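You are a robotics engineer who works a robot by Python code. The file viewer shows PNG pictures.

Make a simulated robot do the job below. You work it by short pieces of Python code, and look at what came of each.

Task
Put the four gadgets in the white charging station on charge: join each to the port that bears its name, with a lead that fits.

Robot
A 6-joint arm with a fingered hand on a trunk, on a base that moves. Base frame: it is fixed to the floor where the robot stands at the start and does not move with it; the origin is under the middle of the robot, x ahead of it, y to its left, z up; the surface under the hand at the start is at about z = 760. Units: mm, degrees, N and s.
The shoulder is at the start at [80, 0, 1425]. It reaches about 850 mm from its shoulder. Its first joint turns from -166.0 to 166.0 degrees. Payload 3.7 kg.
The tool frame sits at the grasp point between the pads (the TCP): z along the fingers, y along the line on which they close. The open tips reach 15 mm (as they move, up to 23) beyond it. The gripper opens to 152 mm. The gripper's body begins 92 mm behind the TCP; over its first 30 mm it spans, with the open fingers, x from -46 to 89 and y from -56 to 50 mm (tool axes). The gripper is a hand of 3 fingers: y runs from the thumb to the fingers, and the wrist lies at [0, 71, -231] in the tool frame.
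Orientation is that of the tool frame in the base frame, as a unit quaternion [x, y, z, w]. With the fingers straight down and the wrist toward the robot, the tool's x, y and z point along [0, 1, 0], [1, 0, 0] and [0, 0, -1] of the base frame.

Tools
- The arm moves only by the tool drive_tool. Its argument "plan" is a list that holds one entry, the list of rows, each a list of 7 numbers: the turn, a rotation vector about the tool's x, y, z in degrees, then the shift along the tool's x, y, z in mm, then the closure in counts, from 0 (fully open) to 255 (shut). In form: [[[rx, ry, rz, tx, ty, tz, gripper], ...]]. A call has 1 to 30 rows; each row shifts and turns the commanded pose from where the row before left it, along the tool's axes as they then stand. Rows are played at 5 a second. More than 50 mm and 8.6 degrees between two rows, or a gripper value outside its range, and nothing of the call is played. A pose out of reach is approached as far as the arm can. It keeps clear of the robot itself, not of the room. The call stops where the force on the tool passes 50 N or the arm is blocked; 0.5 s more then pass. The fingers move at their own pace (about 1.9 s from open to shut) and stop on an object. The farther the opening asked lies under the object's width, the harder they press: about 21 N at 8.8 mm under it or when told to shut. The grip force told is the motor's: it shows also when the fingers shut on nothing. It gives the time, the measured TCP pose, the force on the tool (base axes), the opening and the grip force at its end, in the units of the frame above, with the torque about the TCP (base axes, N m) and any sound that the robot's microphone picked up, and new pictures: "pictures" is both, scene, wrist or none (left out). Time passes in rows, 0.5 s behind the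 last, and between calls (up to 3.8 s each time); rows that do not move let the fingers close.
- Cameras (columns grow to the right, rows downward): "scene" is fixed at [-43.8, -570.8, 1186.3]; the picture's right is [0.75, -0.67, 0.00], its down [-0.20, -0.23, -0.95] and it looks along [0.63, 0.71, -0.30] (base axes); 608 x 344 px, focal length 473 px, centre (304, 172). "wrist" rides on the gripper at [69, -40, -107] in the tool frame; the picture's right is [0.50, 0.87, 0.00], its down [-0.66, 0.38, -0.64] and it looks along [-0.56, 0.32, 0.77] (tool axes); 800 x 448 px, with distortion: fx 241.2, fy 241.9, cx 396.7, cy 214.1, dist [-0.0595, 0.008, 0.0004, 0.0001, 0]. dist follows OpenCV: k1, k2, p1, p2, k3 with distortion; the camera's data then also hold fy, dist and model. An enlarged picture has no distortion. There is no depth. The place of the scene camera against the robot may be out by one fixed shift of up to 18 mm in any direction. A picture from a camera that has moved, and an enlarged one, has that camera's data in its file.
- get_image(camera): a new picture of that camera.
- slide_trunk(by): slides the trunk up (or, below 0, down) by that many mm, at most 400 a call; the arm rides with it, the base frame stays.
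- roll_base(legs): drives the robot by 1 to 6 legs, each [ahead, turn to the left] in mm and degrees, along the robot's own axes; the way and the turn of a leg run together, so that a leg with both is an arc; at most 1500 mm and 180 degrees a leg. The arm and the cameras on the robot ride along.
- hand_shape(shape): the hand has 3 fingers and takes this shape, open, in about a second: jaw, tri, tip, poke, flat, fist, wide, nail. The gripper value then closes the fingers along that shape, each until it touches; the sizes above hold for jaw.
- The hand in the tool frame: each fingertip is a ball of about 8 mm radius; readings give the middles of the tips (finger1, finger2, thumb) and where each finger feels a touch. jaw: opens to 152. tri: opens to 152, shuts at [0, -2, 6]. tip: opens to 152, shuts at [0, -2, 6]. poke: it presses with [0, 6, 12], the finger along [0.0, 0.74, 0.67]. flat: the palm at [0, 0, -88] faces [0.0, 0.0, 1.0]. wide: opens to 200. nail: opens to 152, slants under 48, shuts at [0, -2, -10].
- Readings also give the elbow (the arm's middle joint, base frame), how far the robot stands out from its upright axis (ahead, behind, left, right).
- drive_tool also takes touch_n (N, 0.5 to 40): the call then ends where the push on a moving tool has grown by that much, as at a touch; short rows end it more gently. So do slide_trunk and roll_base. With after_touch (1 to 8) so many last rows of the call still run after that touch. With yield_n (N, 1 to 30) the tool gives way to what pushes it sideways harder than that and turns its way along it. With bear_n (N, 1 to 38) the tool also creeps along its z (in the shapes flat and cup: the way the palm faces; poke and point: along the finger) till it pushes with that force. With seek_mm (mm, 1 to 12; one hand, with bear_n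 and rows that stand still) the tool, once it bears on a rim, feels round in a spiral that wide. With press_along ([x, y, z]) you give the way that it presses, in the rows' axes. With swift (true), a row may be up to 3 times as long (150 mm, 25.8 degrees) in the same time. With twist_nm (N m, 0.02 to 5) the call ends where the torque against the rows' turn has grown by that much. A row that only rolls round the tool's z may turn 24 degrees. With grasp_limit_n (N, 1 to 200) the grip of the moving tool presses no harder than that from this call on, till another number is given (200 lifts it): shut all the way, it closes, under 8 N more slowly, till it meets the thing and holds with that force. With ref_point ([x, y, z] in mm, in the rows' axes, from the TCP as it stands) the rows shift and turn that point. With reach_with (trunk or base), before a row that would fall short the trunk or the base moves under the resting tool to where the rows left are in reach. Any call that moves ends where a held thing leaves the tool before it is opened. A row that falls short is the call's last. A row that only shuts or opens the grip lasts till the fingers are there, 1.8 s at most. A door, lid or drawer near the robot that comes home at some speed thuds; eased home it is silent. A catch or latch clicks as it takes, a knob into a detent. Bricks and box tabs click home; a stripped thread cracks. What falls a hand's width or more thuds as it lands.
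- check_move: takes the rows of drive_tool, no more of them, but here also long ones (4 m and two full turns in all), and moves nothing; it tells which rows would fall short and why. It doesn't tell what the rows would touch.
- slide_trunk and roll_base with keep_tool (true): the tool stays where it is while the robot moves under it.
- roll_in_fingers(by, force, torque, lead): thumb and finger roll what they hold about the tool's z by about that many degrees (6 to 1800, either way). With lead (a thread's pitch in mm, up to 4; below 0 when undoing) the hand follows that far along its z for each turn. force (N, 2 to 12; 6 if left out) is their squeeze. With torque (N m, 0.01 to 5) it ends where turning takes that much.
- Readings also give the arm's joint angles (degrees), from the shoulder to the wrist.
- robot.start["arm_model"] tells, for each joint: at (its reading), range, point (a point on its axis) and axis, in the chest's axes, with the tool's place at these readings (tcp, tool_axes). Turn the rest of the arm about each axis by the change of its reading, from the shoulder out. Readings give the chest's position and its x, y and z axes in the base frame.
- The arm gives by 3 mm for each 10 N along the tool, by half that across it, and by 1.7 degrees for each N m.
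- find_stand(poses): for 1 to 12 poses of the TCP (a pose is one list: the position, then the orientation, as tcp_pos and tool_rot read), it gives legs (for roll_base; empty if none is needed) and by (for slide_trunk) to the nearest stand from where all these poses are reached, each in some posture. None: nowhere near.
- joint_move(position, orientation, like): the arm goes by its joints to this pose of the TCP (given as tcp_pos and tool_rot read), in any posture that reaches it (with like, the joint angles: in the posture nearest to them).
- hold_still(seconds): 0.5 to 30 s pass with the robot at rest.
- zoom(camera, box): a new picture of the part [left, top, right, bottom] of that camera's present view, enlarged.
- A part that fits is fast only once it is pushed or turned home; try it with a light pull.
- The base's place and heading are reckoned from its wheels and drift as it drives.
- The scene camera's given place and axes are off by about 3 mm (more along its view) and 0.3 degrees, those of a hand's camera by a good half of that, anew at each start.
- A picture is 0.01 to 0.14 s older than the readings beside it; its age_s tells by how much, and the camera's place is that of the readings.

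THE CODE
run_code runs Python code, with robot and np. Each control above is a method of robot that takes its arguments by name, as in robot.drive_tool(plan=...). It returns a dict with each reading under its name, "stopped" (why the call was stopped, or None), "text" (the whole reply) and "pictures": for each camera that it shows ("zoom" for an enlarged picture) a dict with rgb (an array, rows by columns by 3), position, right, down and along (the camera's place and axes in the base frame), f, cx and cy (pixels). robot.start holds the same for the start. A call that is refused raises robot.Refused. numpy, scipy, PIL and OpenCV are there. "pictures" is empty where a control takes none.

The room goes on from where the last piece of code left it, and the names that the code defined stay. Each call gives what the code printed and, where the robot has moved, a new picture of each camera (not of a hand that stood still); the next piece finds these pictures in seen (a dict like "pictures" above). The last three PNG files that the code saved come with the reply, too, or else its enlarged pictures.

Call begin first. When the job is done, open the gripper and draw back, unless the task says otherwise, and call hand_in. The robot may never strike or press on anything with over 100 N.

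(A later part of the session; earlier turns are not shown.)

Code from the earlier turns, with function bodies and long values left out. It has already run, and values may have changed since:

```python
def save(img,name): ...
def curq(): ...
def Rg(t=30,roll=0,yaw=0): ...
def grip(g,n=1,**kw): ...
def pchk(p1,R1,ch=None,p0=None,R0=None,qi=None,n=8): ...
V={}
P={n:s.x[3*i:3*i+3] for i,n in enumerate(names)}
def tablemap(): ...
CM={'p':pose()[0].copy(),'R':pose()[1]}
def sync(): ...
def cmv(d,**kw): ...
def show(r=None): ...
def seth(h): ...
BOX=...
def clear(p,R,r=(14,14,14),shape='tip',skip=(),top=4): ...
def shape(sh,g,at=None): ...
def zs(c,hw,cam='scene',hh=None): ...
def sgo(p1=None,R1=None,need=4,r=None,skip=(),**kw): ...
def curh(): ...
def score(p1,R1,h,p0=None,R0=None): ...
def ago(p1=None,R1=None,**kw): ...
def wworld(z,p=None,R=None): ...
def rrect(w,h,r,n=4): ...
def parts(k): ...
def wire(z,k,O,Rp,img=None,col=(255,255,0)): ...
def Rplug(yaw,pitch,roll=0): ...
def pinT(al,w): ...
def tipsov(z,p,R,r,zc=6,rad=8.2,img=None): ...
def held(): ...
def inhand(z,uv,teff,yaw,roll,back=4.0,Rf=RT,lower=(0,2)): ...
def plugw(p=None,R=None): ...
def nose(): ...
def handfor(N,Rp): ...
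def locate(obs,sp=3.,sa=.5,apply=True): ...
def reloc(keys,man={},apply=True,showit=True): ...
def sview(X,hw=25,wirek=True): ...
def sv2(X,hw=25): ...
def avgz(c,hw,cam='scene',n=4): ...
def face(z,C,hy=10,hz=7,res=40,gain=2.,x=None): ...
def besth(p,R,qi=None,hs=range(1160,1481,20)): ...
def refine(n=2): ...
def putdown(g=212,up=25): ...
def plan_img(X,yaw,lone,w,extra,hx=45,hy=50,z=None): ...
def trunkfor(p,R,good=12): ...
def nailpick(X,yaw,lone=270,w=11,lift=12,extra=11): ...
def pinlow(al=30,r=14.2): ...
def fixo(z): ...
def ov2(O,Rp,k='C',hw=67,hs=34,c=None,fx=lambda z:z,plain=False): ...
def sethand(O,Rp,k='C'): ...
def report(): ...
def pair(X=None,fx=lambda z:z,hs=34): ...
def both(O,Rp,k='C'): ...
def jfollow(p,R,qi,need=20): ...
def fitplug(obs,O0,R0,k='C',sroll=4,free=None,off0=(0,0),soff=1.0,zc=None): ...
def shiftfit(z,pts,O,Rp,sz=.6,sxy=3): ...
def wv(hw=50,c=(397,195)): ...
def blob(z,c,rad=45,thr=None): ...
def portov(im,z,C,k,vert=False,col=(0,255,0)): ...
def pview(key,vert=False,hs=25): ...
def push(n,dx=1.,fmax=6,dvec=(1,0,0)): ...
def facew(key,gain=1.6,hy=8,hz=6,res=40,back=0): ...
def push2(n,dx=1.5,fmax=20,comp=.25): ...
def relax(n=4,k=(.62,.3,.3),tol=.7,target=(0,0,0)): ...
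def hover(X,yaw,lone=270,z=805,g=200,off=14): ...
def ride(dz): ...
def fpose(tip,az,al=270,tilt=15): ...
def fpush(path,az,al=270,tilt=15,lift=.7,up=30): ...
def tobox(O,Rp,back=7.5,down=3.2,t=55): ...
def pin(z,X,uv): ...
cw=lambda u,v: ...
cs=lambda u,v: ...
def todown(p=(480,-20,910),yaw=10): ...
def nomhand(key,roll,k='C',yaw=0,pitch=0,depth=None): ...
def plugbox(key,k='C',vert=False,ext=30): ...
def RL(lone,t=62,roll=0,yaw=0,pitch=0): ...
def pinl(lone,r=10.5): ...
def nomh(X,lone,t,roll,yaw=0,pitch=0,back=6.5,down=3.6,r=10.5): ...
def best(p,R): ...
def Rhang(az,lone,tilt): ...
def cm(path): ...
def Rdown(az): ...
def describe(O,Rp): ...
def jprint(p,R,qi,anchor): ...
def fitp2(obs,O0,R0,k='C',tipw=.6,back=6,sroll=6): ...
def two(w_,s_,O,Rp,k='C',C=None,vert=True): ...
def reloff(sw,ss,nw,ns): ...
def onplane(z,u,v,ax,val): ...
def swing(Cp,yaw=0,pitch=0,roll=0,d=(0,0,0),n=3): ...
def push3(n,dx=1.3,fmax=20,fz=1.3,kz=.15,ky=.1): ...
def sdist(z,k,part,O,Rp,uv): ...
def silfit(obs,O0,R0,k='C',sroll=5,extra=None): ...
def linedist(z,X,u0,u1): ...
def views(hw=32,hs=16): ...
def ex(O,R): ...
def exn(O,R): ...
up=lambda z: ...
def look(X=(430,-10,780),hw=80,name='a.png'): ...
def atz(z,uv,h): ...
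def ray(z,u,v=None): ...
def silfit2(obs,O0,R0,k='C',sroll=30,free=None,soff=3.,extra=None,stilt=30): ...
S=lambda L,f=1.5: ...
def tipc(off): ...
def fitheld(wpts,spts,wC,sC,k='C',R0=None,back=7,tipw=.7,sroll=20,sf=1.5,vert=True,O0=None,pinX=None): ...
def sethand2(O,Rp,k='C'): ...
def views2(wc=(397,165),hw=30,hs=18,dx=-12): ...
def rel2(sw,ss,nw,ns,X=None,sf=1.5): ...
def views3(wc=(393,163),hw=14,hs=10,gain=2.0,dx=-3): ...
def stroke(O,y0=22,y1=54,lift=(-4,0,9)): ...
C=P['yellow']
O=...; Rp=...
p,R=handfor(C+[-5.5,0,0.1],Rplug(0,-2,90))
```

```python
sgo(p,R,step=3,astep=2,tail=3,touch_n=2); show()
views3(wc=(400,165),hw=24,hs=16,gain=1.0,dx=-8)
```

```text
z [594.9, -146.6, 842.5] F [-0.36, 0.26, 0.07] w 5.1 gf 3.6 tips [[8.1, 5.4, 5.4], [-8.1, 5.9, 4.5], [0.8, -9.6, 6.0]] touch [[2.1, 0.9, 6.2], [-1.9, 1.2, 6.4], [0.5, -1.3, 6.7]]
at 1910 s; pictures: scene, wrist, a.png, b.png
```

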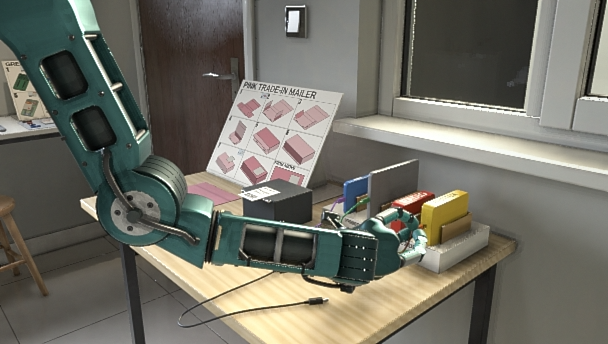

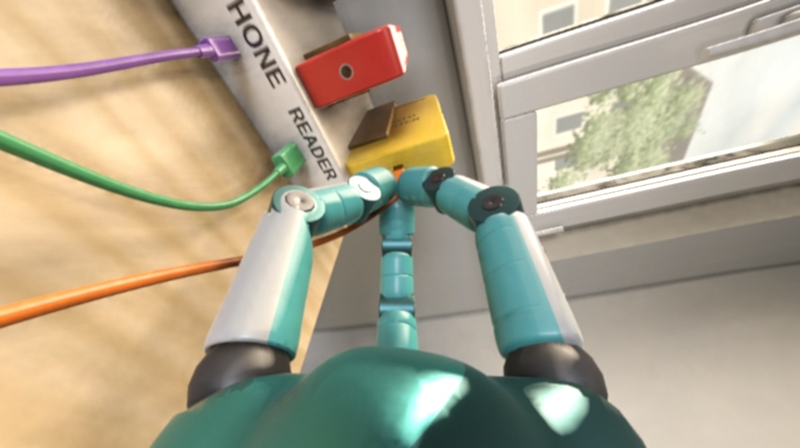

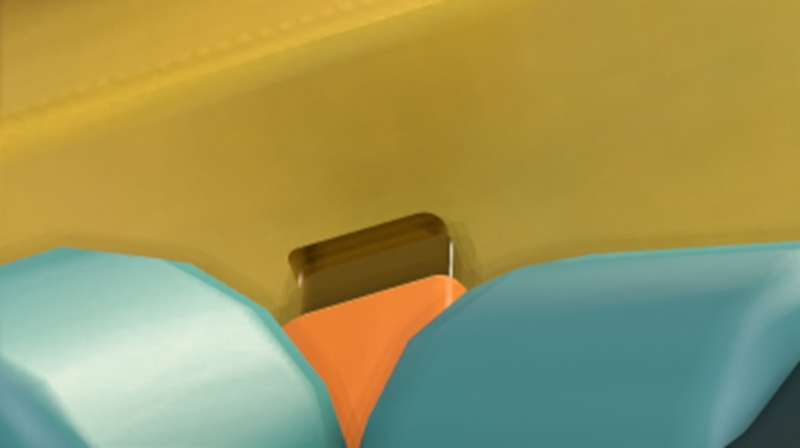

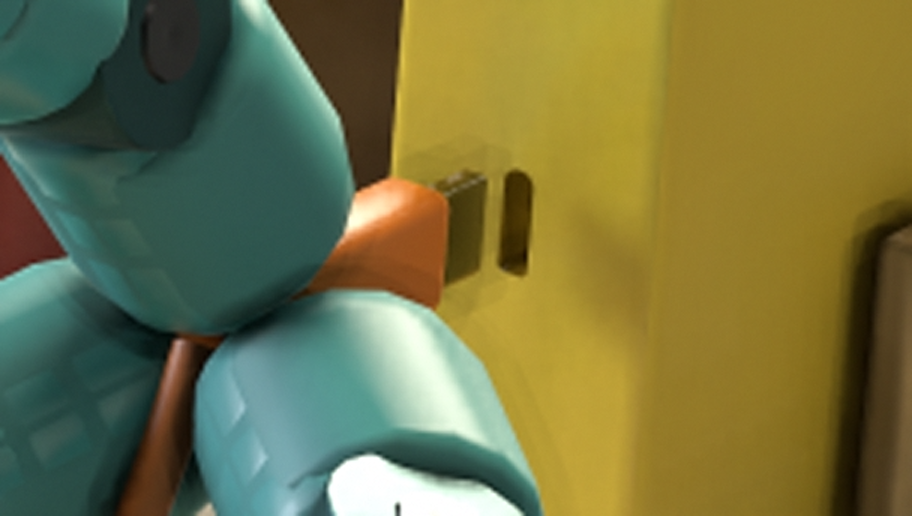

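```python
d=rel2((445,227),(519,170),(455,248),(476,174),C+[0,0,4.15])
O,Rp=fitheld([(0,[(284,325),(300,316),(370,293),(440,274),(462,285)]),(1,[(303,305),(305,283),(370,260),(445,236),(457,255)])],
 [(0,[(358,191),(390,178),(425,184),(448,202),(445,260),(438,305)]),(1,[(436,184),(466,169),(487,178),(484,225),(480,268),(446,286)])],(445,227),(519,170),R0=Rplug(0,-2,90),pinX=C+[0,0,4.15],back=7.5)
```

```text
pin [ 1.01 -0.98]
pin [0.25 0.43]
nose - socket [-4.4   0.78  0.84] [0.09 0.09]
pin [ 1.01 -0.98]
pin [0.25 0.43]
res [-0.13 -0.18 -0.1   0.01 -0.16 -0.07  0.1   0.15  0.34 -0.17  0.01  0.04 -0.12 -0.07 -0.22 -0.19 -0.18  0.06  0.24  0.11  0.17 -0.09 -0.    0.    0.  ] off [0. 0.]
O [ 608.3 -146.1  845.4] axis [ 1.   -0.01 -0.04] wide az -21.4
yaw -0.5 pitch -2.2 roll 90.8 nose-C [-5.41  0.5   1.31] tips in plug [-7.  -0.1  0.1] off [0.66 0.41 1.18]
at 1910 s; pictures: a.png
```

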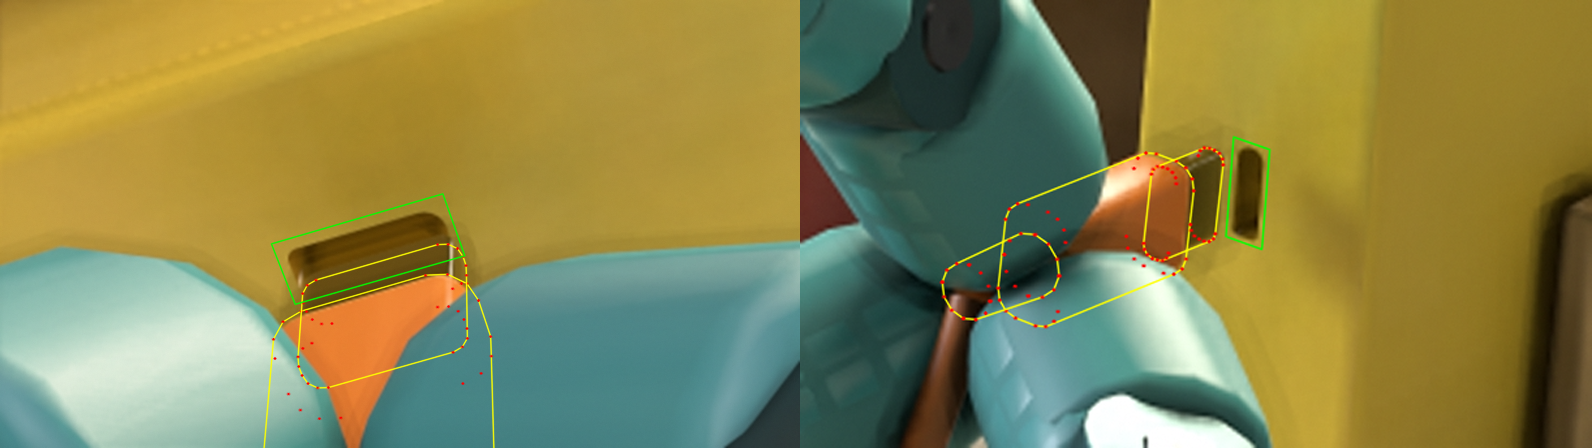

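```python
cmv([2.3,-0.55,-1.0],tail=3,step=1,quiet=True); show()
views3(wc=(400,165),hw=24,hs=16,gain=1.3,dx=-8)
```

```text
z [597.6, -147.4, 841.4] F [0.07, -0.21, 0.08] w 5.1 gf 3.7 tips [[8.1, 5.4, 5.4], [-8.1, 5.9, 4.5], [0.8, -9.6, 6.0]] touch [[2.2, 1.2, 5.9], [-2.0, 1.5, 6.1], [0.2, -1.9, 6.4]]
at 1911 s; pictures: scene, wrist, a.png, b.png
```

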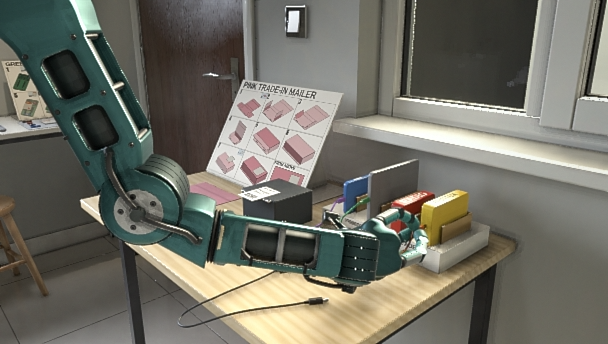

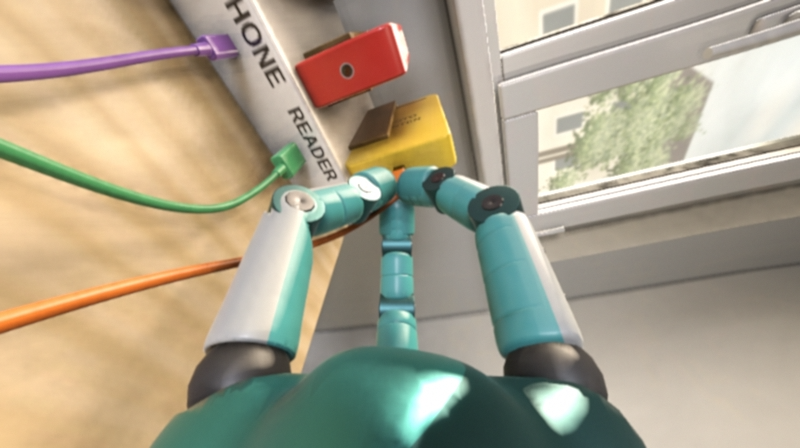

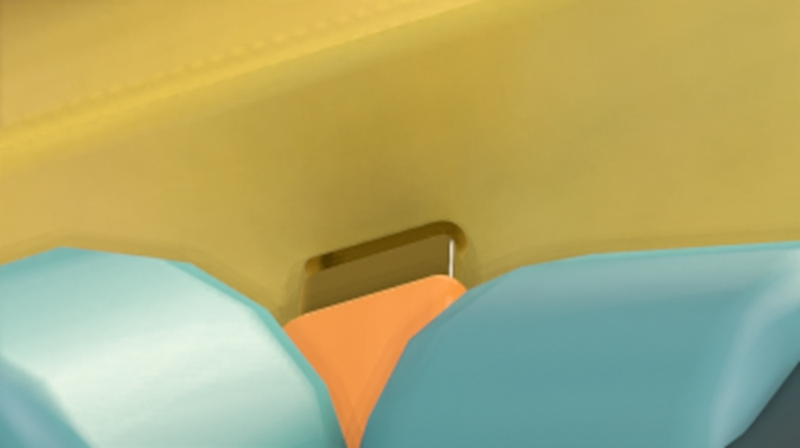

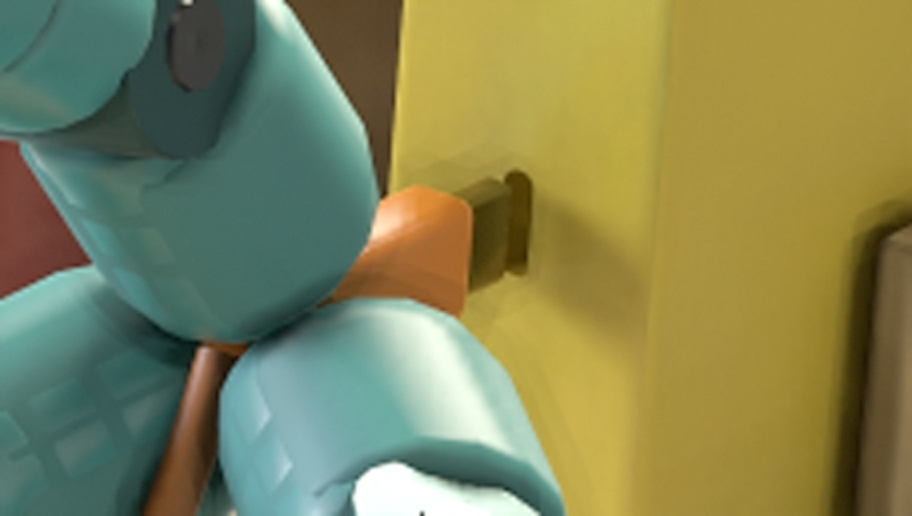

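```python
d=rel2((463,236),(519,170),(455,248),(499,182),C+[0,0,4.15])
cmv([0.3,-d[1]*.7,-(d[2]+.1)*.7],tail=2,quiet=True)
push(7,1,4.5); show()
views3(wc=(400,165),hw=24,hs=16,gain=1.3,dx=-8)
```

```text
pin [ 0.82 -1.13]
pin [0.25 0.43]
nose - socket [-1.95  0.37 -0.35] [0.13 0.13]
0 p [600.0, -148.3, 841.2] F [-1.1  -0.22  0.11] w 5.1 gf 3.3  {}
1 p [599.3, -147.5, 842.3] F [-1.99  0.13 -0.03] w 5.3 gf 3.5  {}
2 p [600.2, -148.7, 841.8] F [-3.32  0.08  0.12] w 5.1 gf 5.0  {}
3 p [601.8, -148.6, 841.1] F [-4.12  0.12  0.17] w 4.5 gf 5.1  {}
4 p [602.2, -148.1, 841.1] F [-5.96  0.04  0.35] w 4.5 gf 5.3  {}
z [602.2, -148.1, 841.1] F [-5.96, 0.04, 0.35] w 4.5 gf 5.3 tips [[8.4, 4.3, 4.9], [-8.1, 5.9, 4.5], [0.8, -9.6, 6.0]] touch [[2.3, 1.3, 7.2], [-2.6, 0.0, 5.7], [-0.1, -2.0, 6.2]]
at 1917 s; pictures: scene, wrist, a.png, b.png
```

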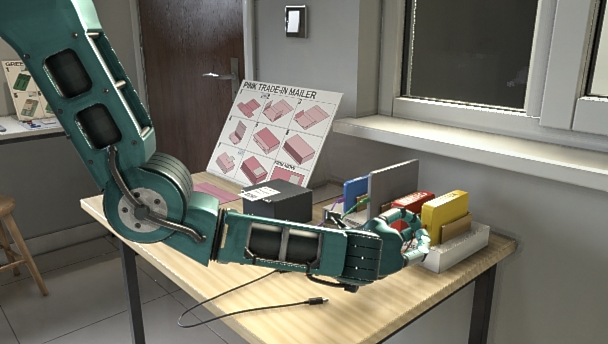

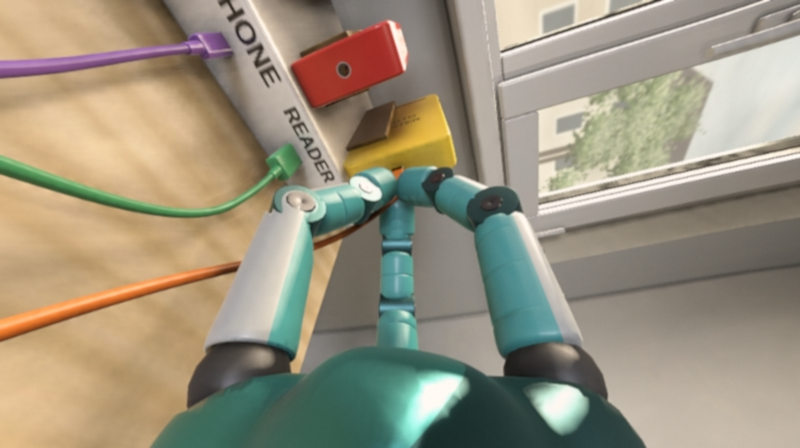

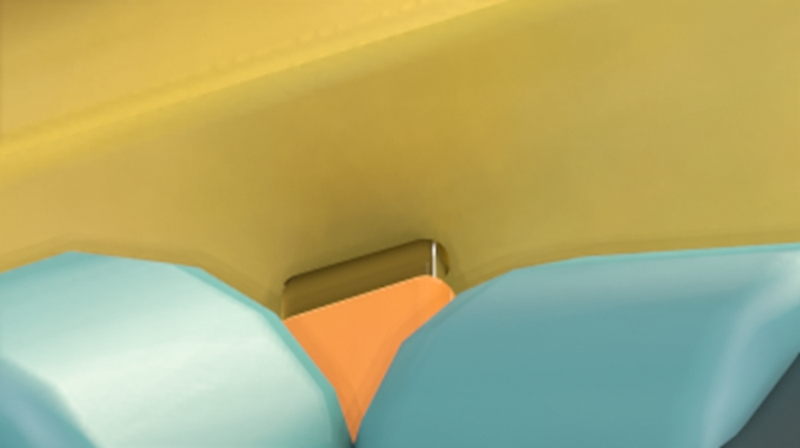

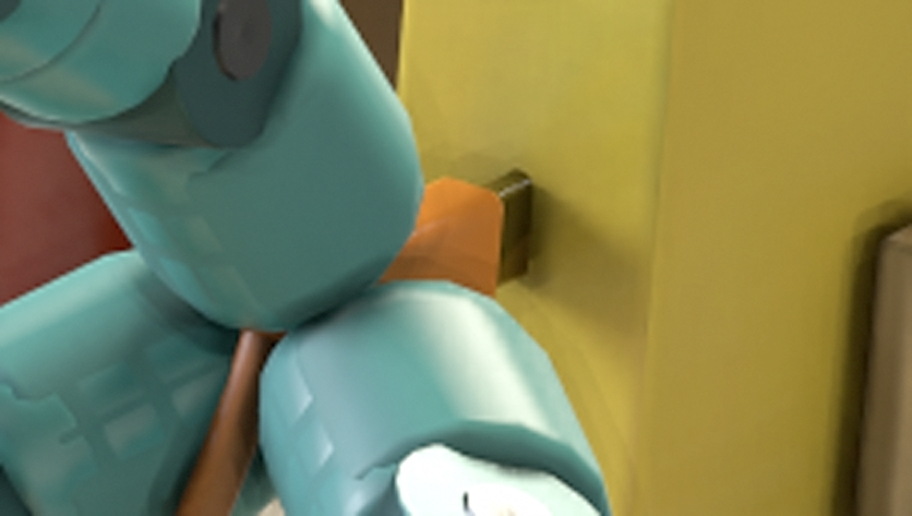

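```python
grip(255,3,grasp_limit_n=12); show()
push3(6,1.4,fmax=11.5,fz=0.3,kz=0,ky=0); show()
views3(wc=(400,165),hw=24,hs=32,gain=1.3,dx=-8)
```

```text
z [600.6, -149.0, 841.5] F [-5.87, 0.31, 0.82] w 5.2 gf 12.1 tips [[7.2, 3.8, 3.8], [-8.7, 4.7, 5.8], [0.9, -7.7, 5.1]] touch [[2.7, 1.5, 8.4], [-1.4, 1.4, 6.3], [0.1, -1.8, 5.6]] 
0 p [600.7, -148.8, 841.3] F [-6.38  0.34  0.89] w 5.2 gf 12.1  
1 p [601.1, -148.6, 841.6] F [-8.16 -0.21  2.02] w 5.4 gf 11.8  
2 p [602.4, -148.4, 842.4] F [-9.13  0.08  2.18] w 5.4 gf 12.4  
3 p [602.5, -147.3, 842.6] F [-10.69   0.34   2.06] w 5.5 gf 12.2  
4 p [603.9, -148.2, 842.8] F [-12.03  -0.18   2.46] w 5.7 gf 11.8  
z [603.9, -148.2, 842.8] F [-12.03, -0.18, 2.46] w 5.7 gf 11.8 tips [[7.2, 3.8, 3.8], [-8.7, 4.7, 5.8], [0.9, -7.7, 5.1]] touch [[4.0, 3.0, 9.4], [-1.7, 2.5, 4.2], [0.0, -1.8, 4.6]]
at 1922 s; pictures: scene, wrist, a.png, b.png
```

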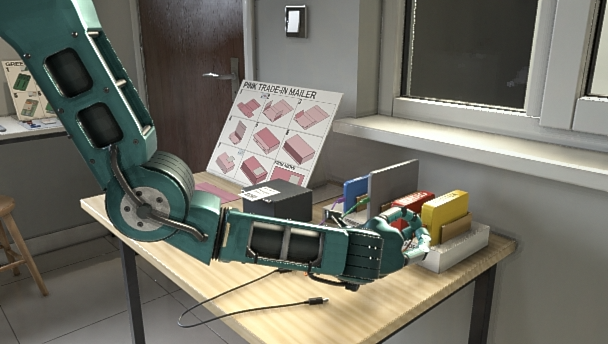

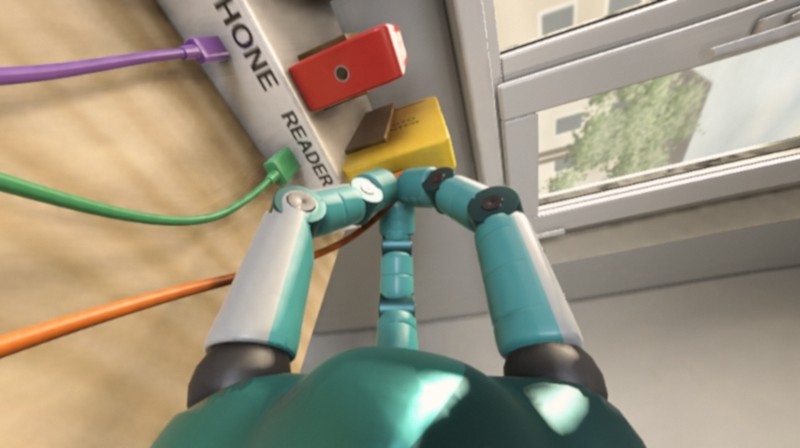

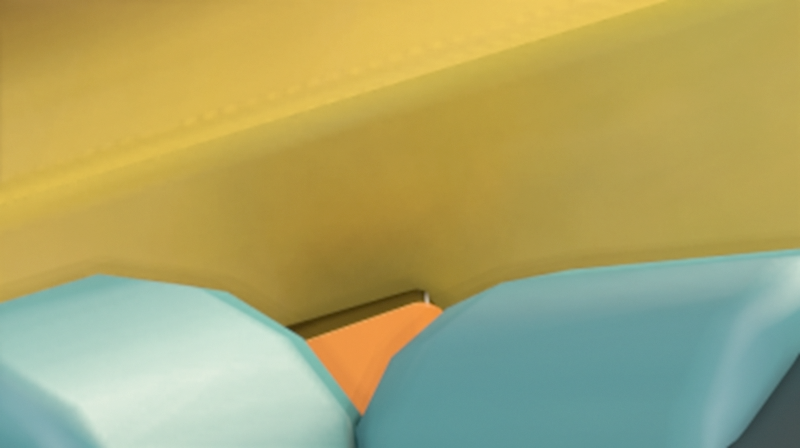

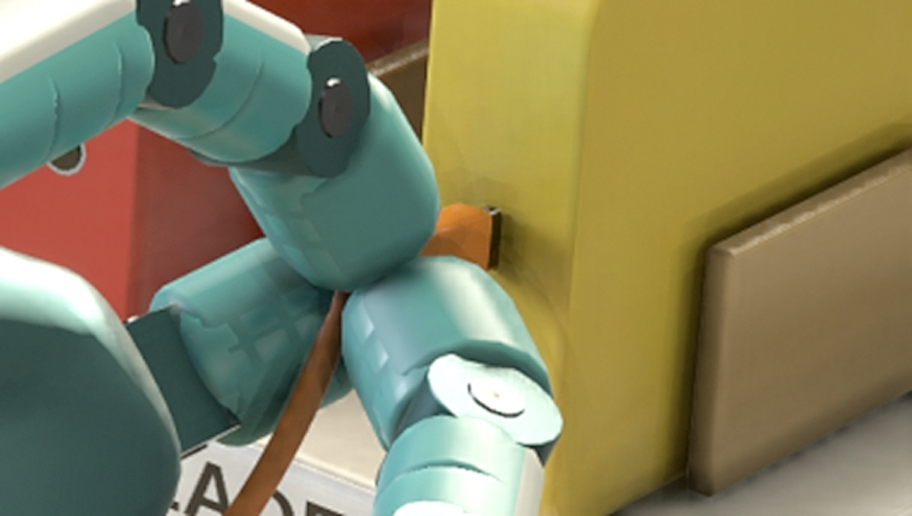

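```python
push3(7,1.3,fmax=19.5,fz=1.5,kz=0,ky=0); show()
views3(wc=(400,165),hw=24,hs=32,gain=1.3,dx=-8)
```

```text
0 p [604.4, -147.7, 841.2] F [-13.86   0.2    3.24] w 5.5 gf 11.9  
1 p [605.1, -146.9, 842.0] F [-16.18   0.79   3.51] w 5.6 gf 12.4  
2 p [605.6, -146.5, 842.4] F [-17.5    0.58   4.12] w 5.9 gf 11.9  
3 p [609.0, -146.8, 841.5] F [-14.31   0.31   2.59] w 5.9 gf 12.5  snap
z [609.0, -146.8, 841.5] F [-14.31, 0.31, 2.59] w 5.9 gf 12.5 tips [[7.2, 3.8, 3.8], [-8.7, 4.7, 5.8], [0.9, -7.7, 5.1]] touch [[3.5, 2.5, 10.0], [-2.4, 1.9, 5.1], [-0.3, -1.3, 5.1]]
at 1925 s; pictures: scene, wrist, a.png, b.png
```

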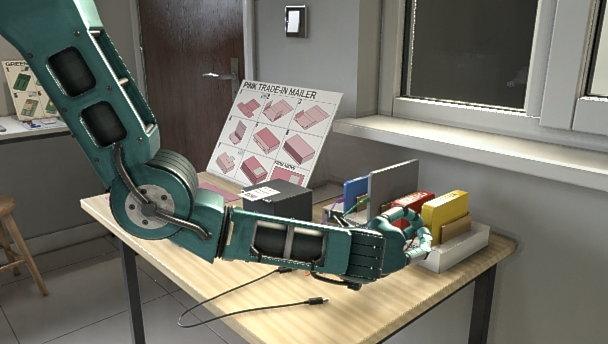

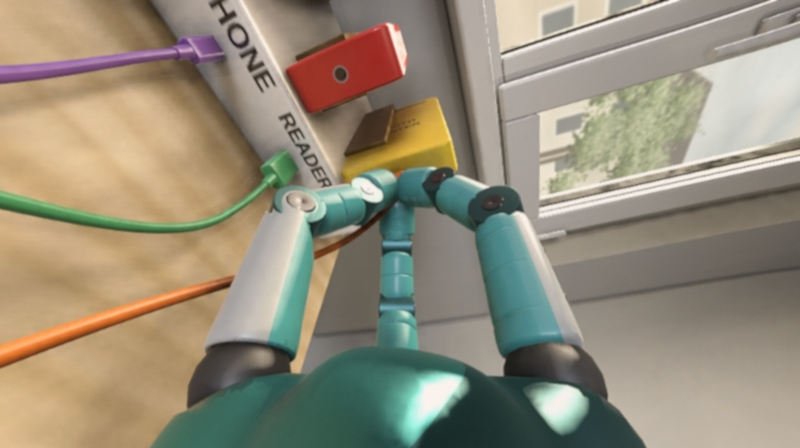

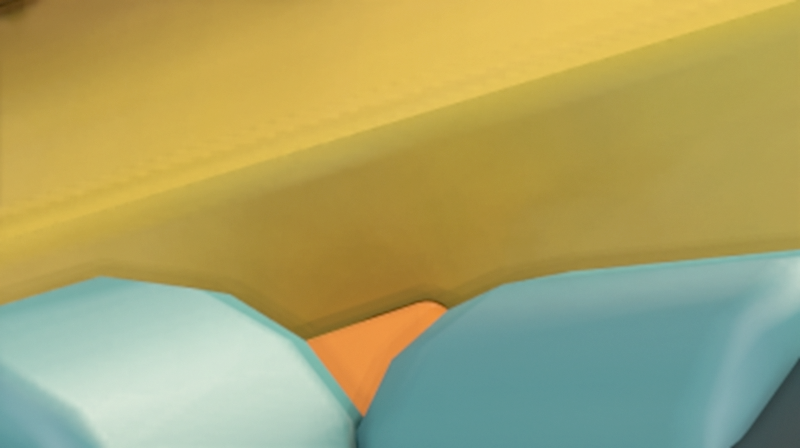

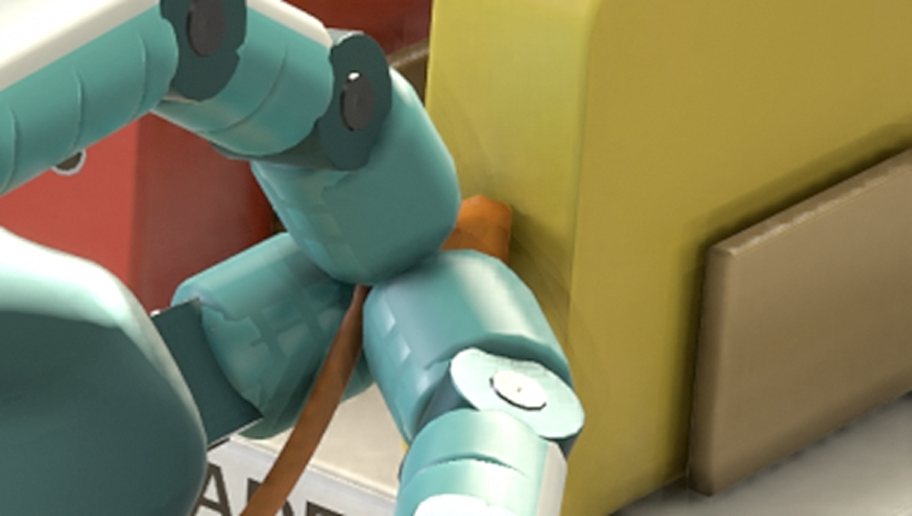

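```python
relax(4,k=(.5,.2,.2))
grip(210,3,grasp_limit_n=200); sync(); show()
BOX['yellow_b']=([610,-150,837],[639,-143,849])
cmv([-14,0,2],step=4,tail=1,touch_n=2,quiet=True); show()
sgo([570,-150,885],RL(33,84),step=6,astep=3,tail=1,touch_n=2,need=-5); show()
ago([500,-130,935],RL(25,70),step=12,astep=4)
look(X=(540,-40,810),hw=100,name='a.png')
```

```text
F [-5.0, 0.35, 0.25]  
  F [-2.15, 0.64, -0.03]  
  F [-0.65, 0.17, -0.11]  
z [607.2, -148.3, 841.7] F [-0.29, -0.07, -0.01] w 27.8 gf 0.1 tips [[19.1, 11.4, 6.1], [-19.2, 11.2, 5.5], [-0.5, -21.8, 5.9]] touch None 
z [593.2, -147.8, 843.8] F [-0.3, -0.4, 0.3] w 27.0 gf 0.0 tips [[19.1, 11.4, 6.1], [-19.0, 11.0, 8.0], [-0.5, -21.8, 5.9]] touch None 
z [569.7, -150.1, 884.3] F [0.5, 0.2, -0.2] w 27.0 gf 0.0 tips [[19.1, 11.4, 6.1], [-19.0, 11.0, 8.0], [-0.5, -21.8, 5.9]] touch None
at 1936 s; pictures: scene, wrist, a.png
```

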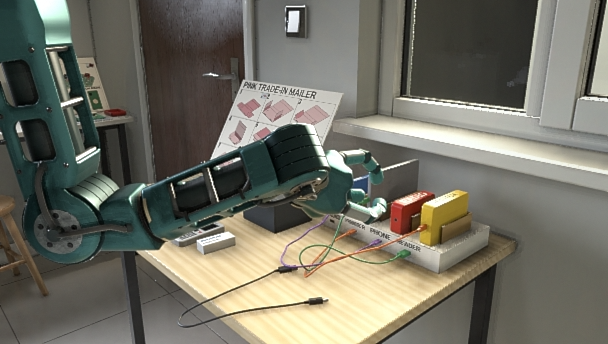

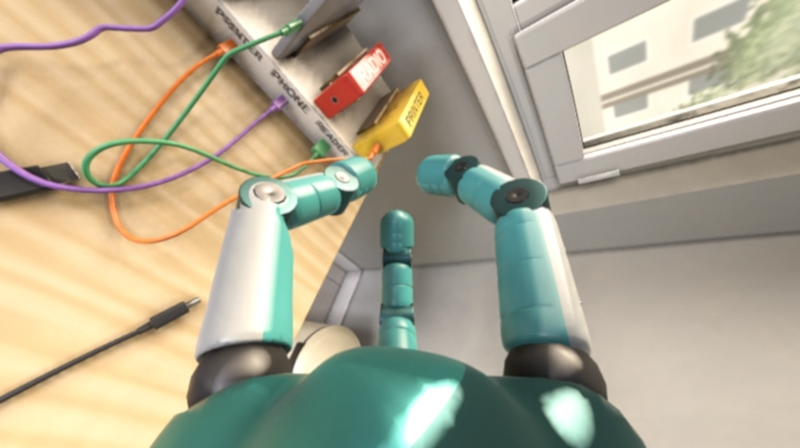

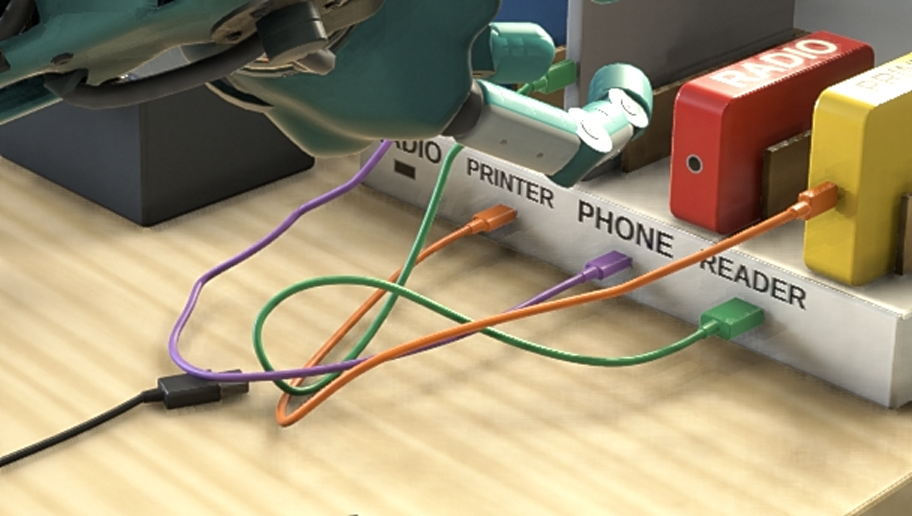

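```python
ago([490,-60,940],RL(10,66),step=12,astep=4); shape('nail',200); ride(90); jfollow([430,-10,915],Rg(0,0,15),[0,15,80,-40,-95,-105])
seth(1440)
ago([390,18,860],Rg(0,0,45),step=20,astep=7,g=215)
X=[372,18]; hover(X,60,z=812,g=216,off=10); print(curh(),curq())
save(plan_img(X,60,150,3.3,15,hx=60,hy=60),'a.png')
im,z=tablemap(); save(im,'b.png')
```

```text
jpath [ -10.    8.  107.  -42. -106. -110.] (((111.1, 'grey', 'f20'), 277, [513.0, 13.0, 959.0]), 268, 908.0)
q [ -10.1    8.5  106.5  -42.1 -106.  -110.1] miss [ 0.5 -0.2  2.6] []
refine [ 0.6  -0.33 -0.63] [ 0.25 -0.12  0.26]
1439.5 [ -10.3   -9.7   94.9  -29.6  -56.2 -129.6]
at 1958 s; pictures: scene, wrist, a.png, b.png
```

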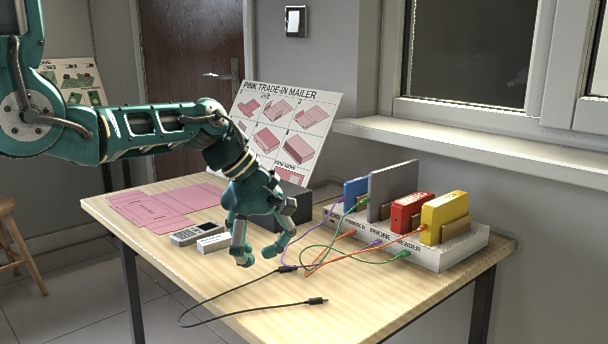

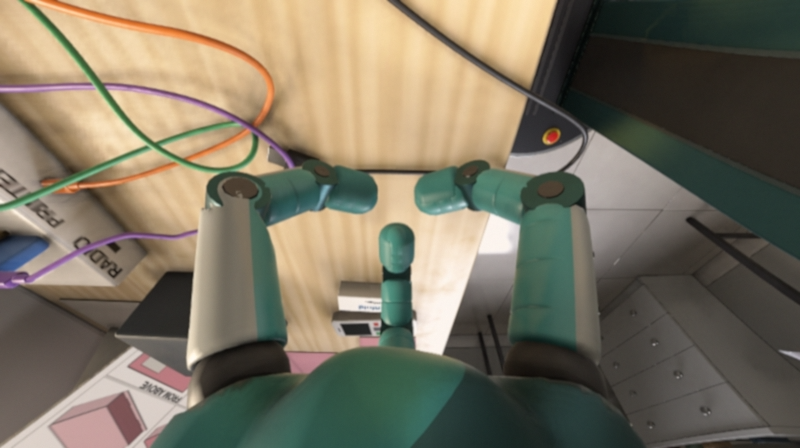

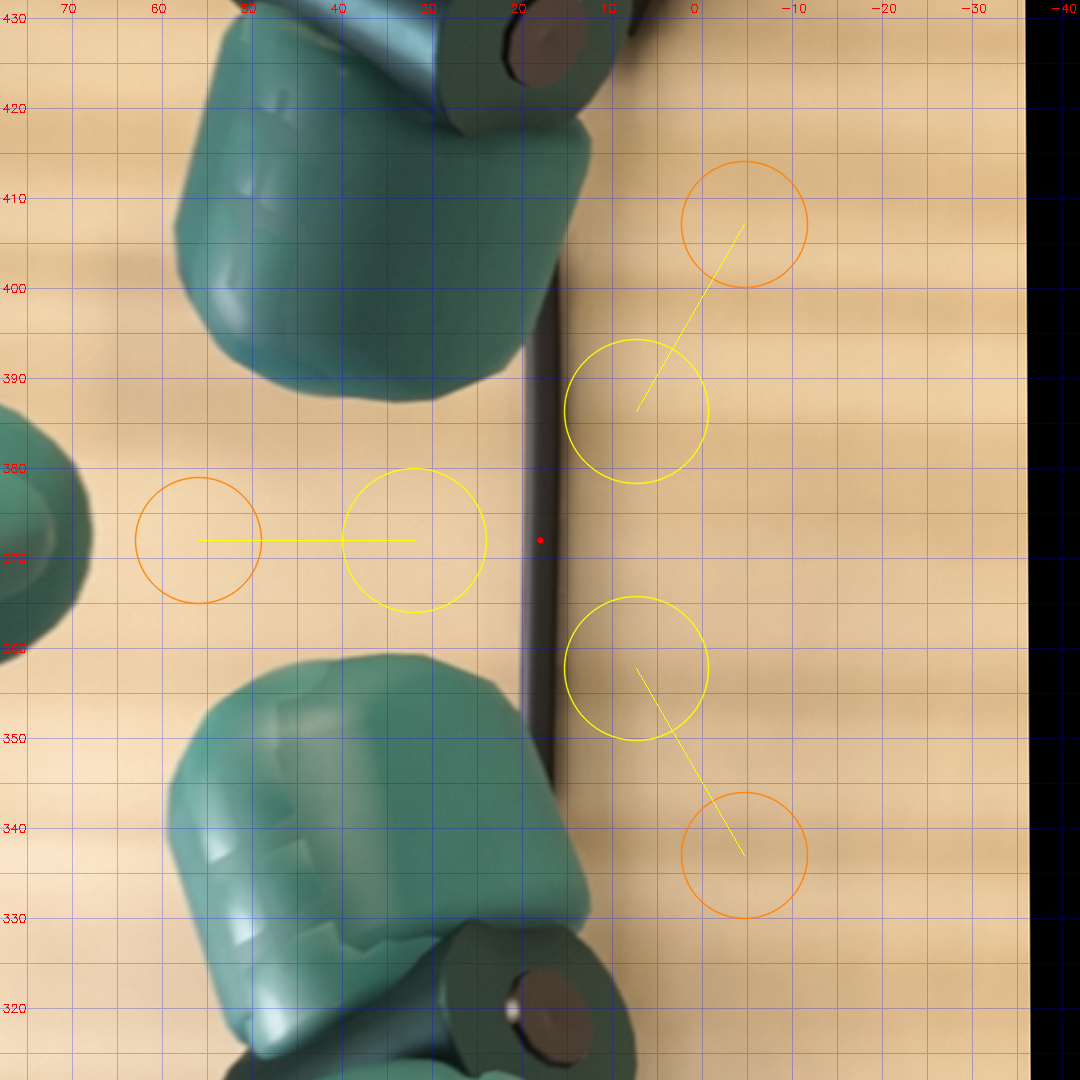

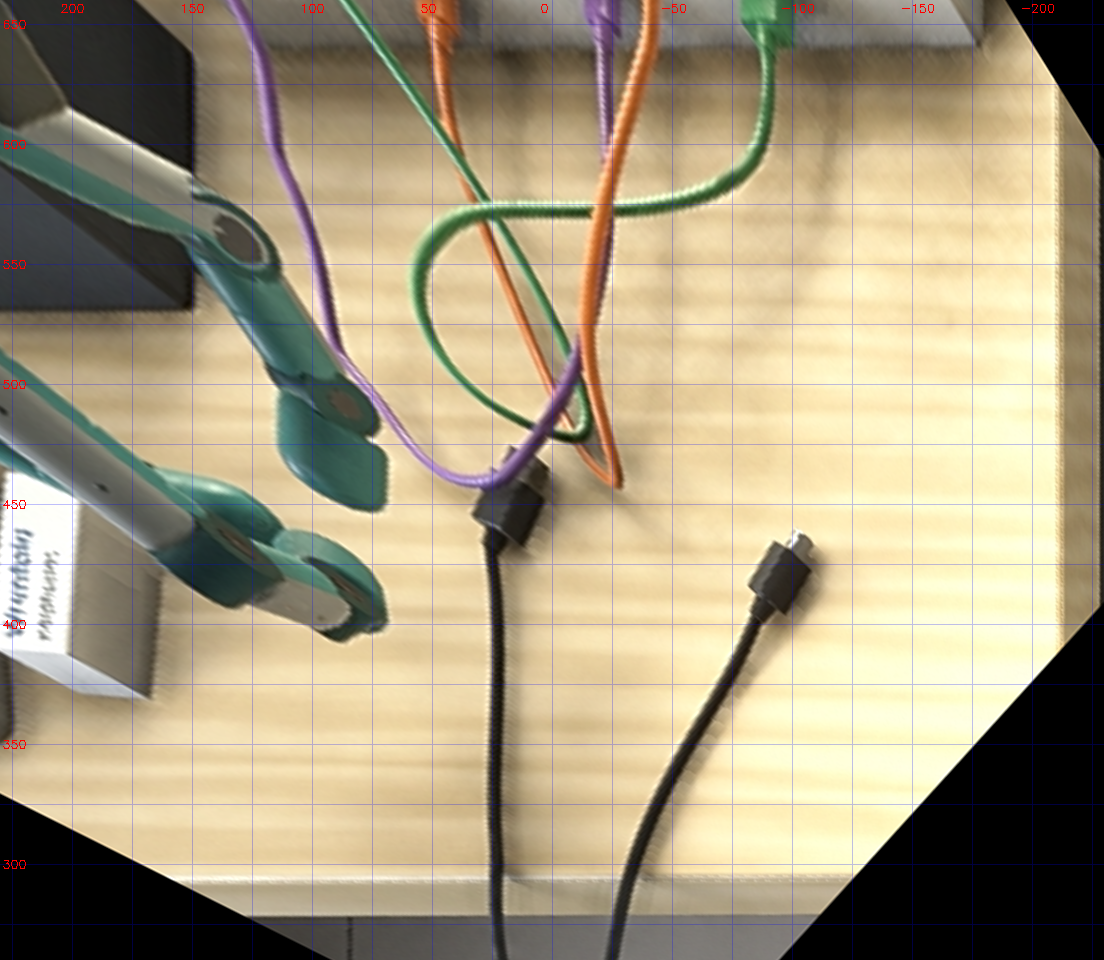

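```python
X=[353,18.2]
print(nailpick(X,60,150,3.5,lift=6,extra=16))
look(X=(400,20,770),hw=70,name='a.png')
sgo(CM['p']+[-32,8,0],step=4,tail=1,touch_n=3,need=-1); show()
look(X=(380,20,770),hw=80,name='b.png')
```

```text
z [352.1, 15.5, 757.3] F [0.4, 1.0, 1.3] w 20.3 gf 0.1 tips [[14.6, 8.1, -9.3], [-14.7, 9.1, -10.6], [0.0, -18.1, -10.1]] touch [None, None, [-0.4, -18.5, -1.8]] stopped in row 21: the force on the tool changed by as much as was asked; the commanded pose now lies on the row's line, as far along as the tool got
z [352.4, 15.4, 757.3] F [0.0, -0.53, 2.46] w 19.9 gf 0.0 tips [[14.6, 8.1, -9.3], [-14.7, 9.1, -10.6], [0.0, -18.1, -10.1]] touch [None, [-15.0, 9.7, -2.0], [0.0, -17.6, -1.8]] 
z [352.4, 17.4, 758.6] F [0.21, 0.07, 3.66] w 0.0 gf 0.0 tips [[8.0, 3.8, -8.7], [-8.0, 4.9, -8.8], [0.3, -9.1, -9.5]] touch [[6.5, 4.2, -0.7], [-7.9, 4.9, -0.8], [-1.1, -4.9, -1.7]] 
z [351.5, 15.4, 761.7] F [0.28, -0.22, 0.13] w 0.0 gf 4.8 tips [[6.6, 4.3, -9.0], [-8.0, 4.9, -8.8], [-0.8, -7.8, -9.4]] touch None 
False
z [319.0, 23.9, 763.8] F [0.5, -0.1, 0.2] w 0.0 gf 4.6 tips [[6.6, 4.3, -9.0], [-8.0, 4.9, -8.8], [-0.8, -7.8, -9.4]] touch None
at 1969 s; pictures: scene, wrist, pick.png, a.png, b.png
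```

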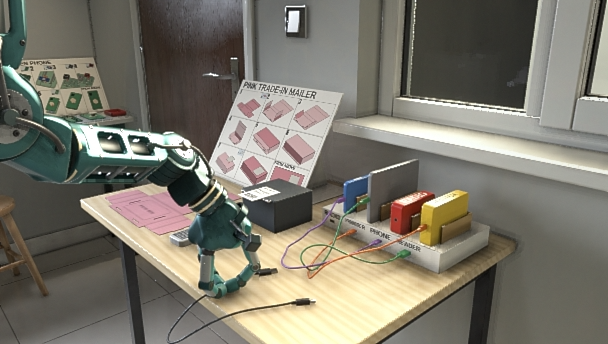

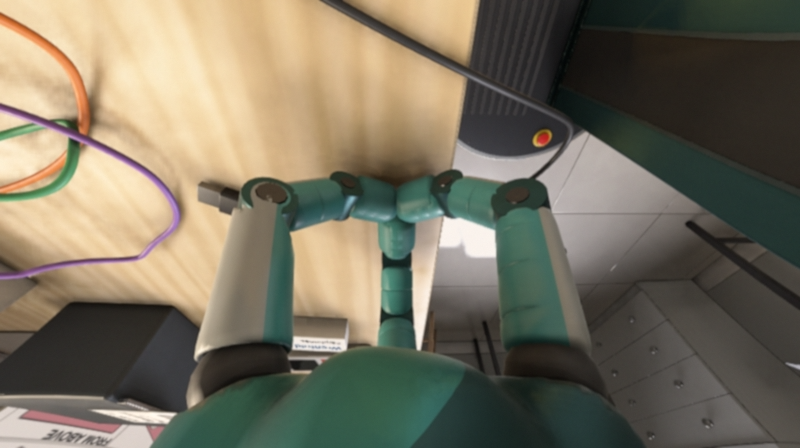

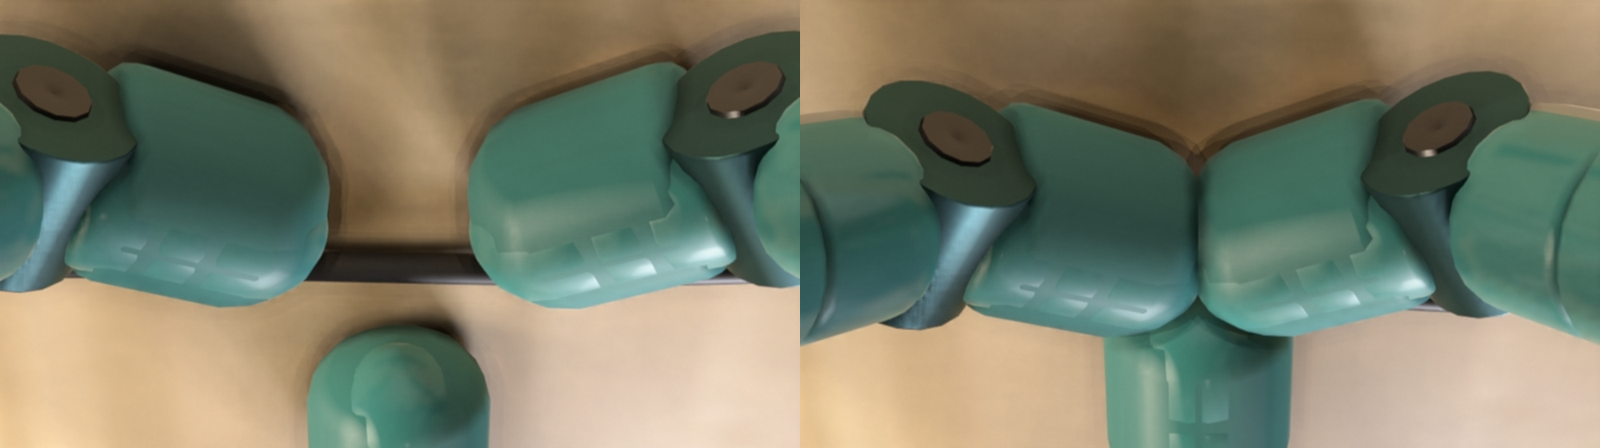

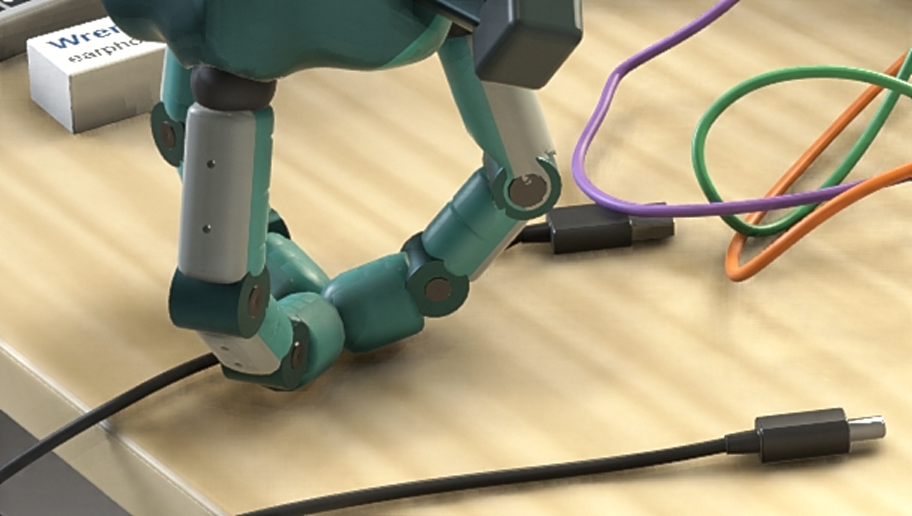

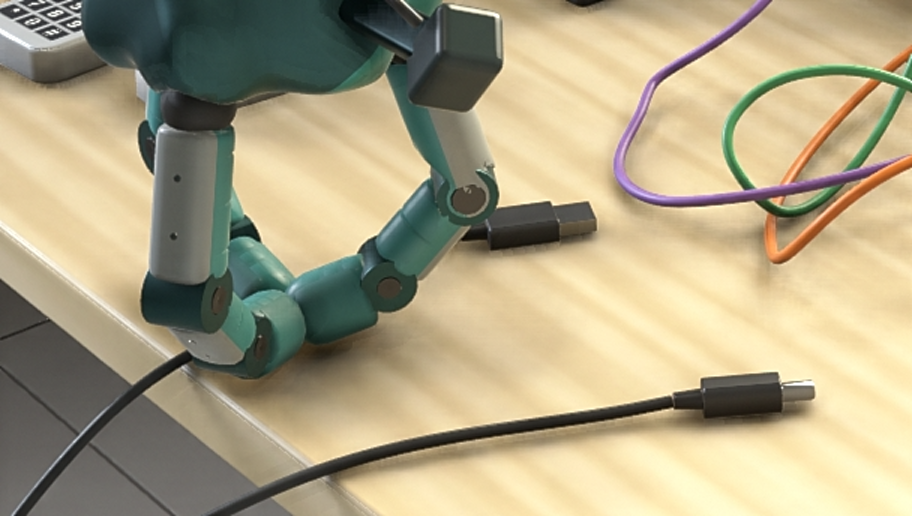

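```python
sgo([333,72,CM['p'][2]],Rg(0,0,58),step=5,tail=1,touch_n=3,need=-1); show()
look(X=(370,30,770),hw=90,name='a.png')
sgo([335,74,CM['p'][2]],Rg(0,0,25),step=4,astep=3,tail=2,touch_n=3,need=-1); show()
look(X=(350,20,760),hw=100,name='b.png')
```

```text
z [332.5, 69.6, 763.5] F [-0.4, 0.6, -0.4] w 0.0 gf 5.0 tips [[6.6, 4.3, -9.0], [-8.0, 4.9, -8.8], [-0.8, -7.8, -9.4]] touch None 
z [335.2, 73.0, 762.3] F [0.16, -0.15, 0.3] w 0.0 gf 4.9 tips [[6.6, 4.3, -9.0], [-8.0, 4.9, -8.8], [-0.8, -7.8, -9.4]] touch None
at 1975 s; pictures: scene, wrist, a.png, b.png
```

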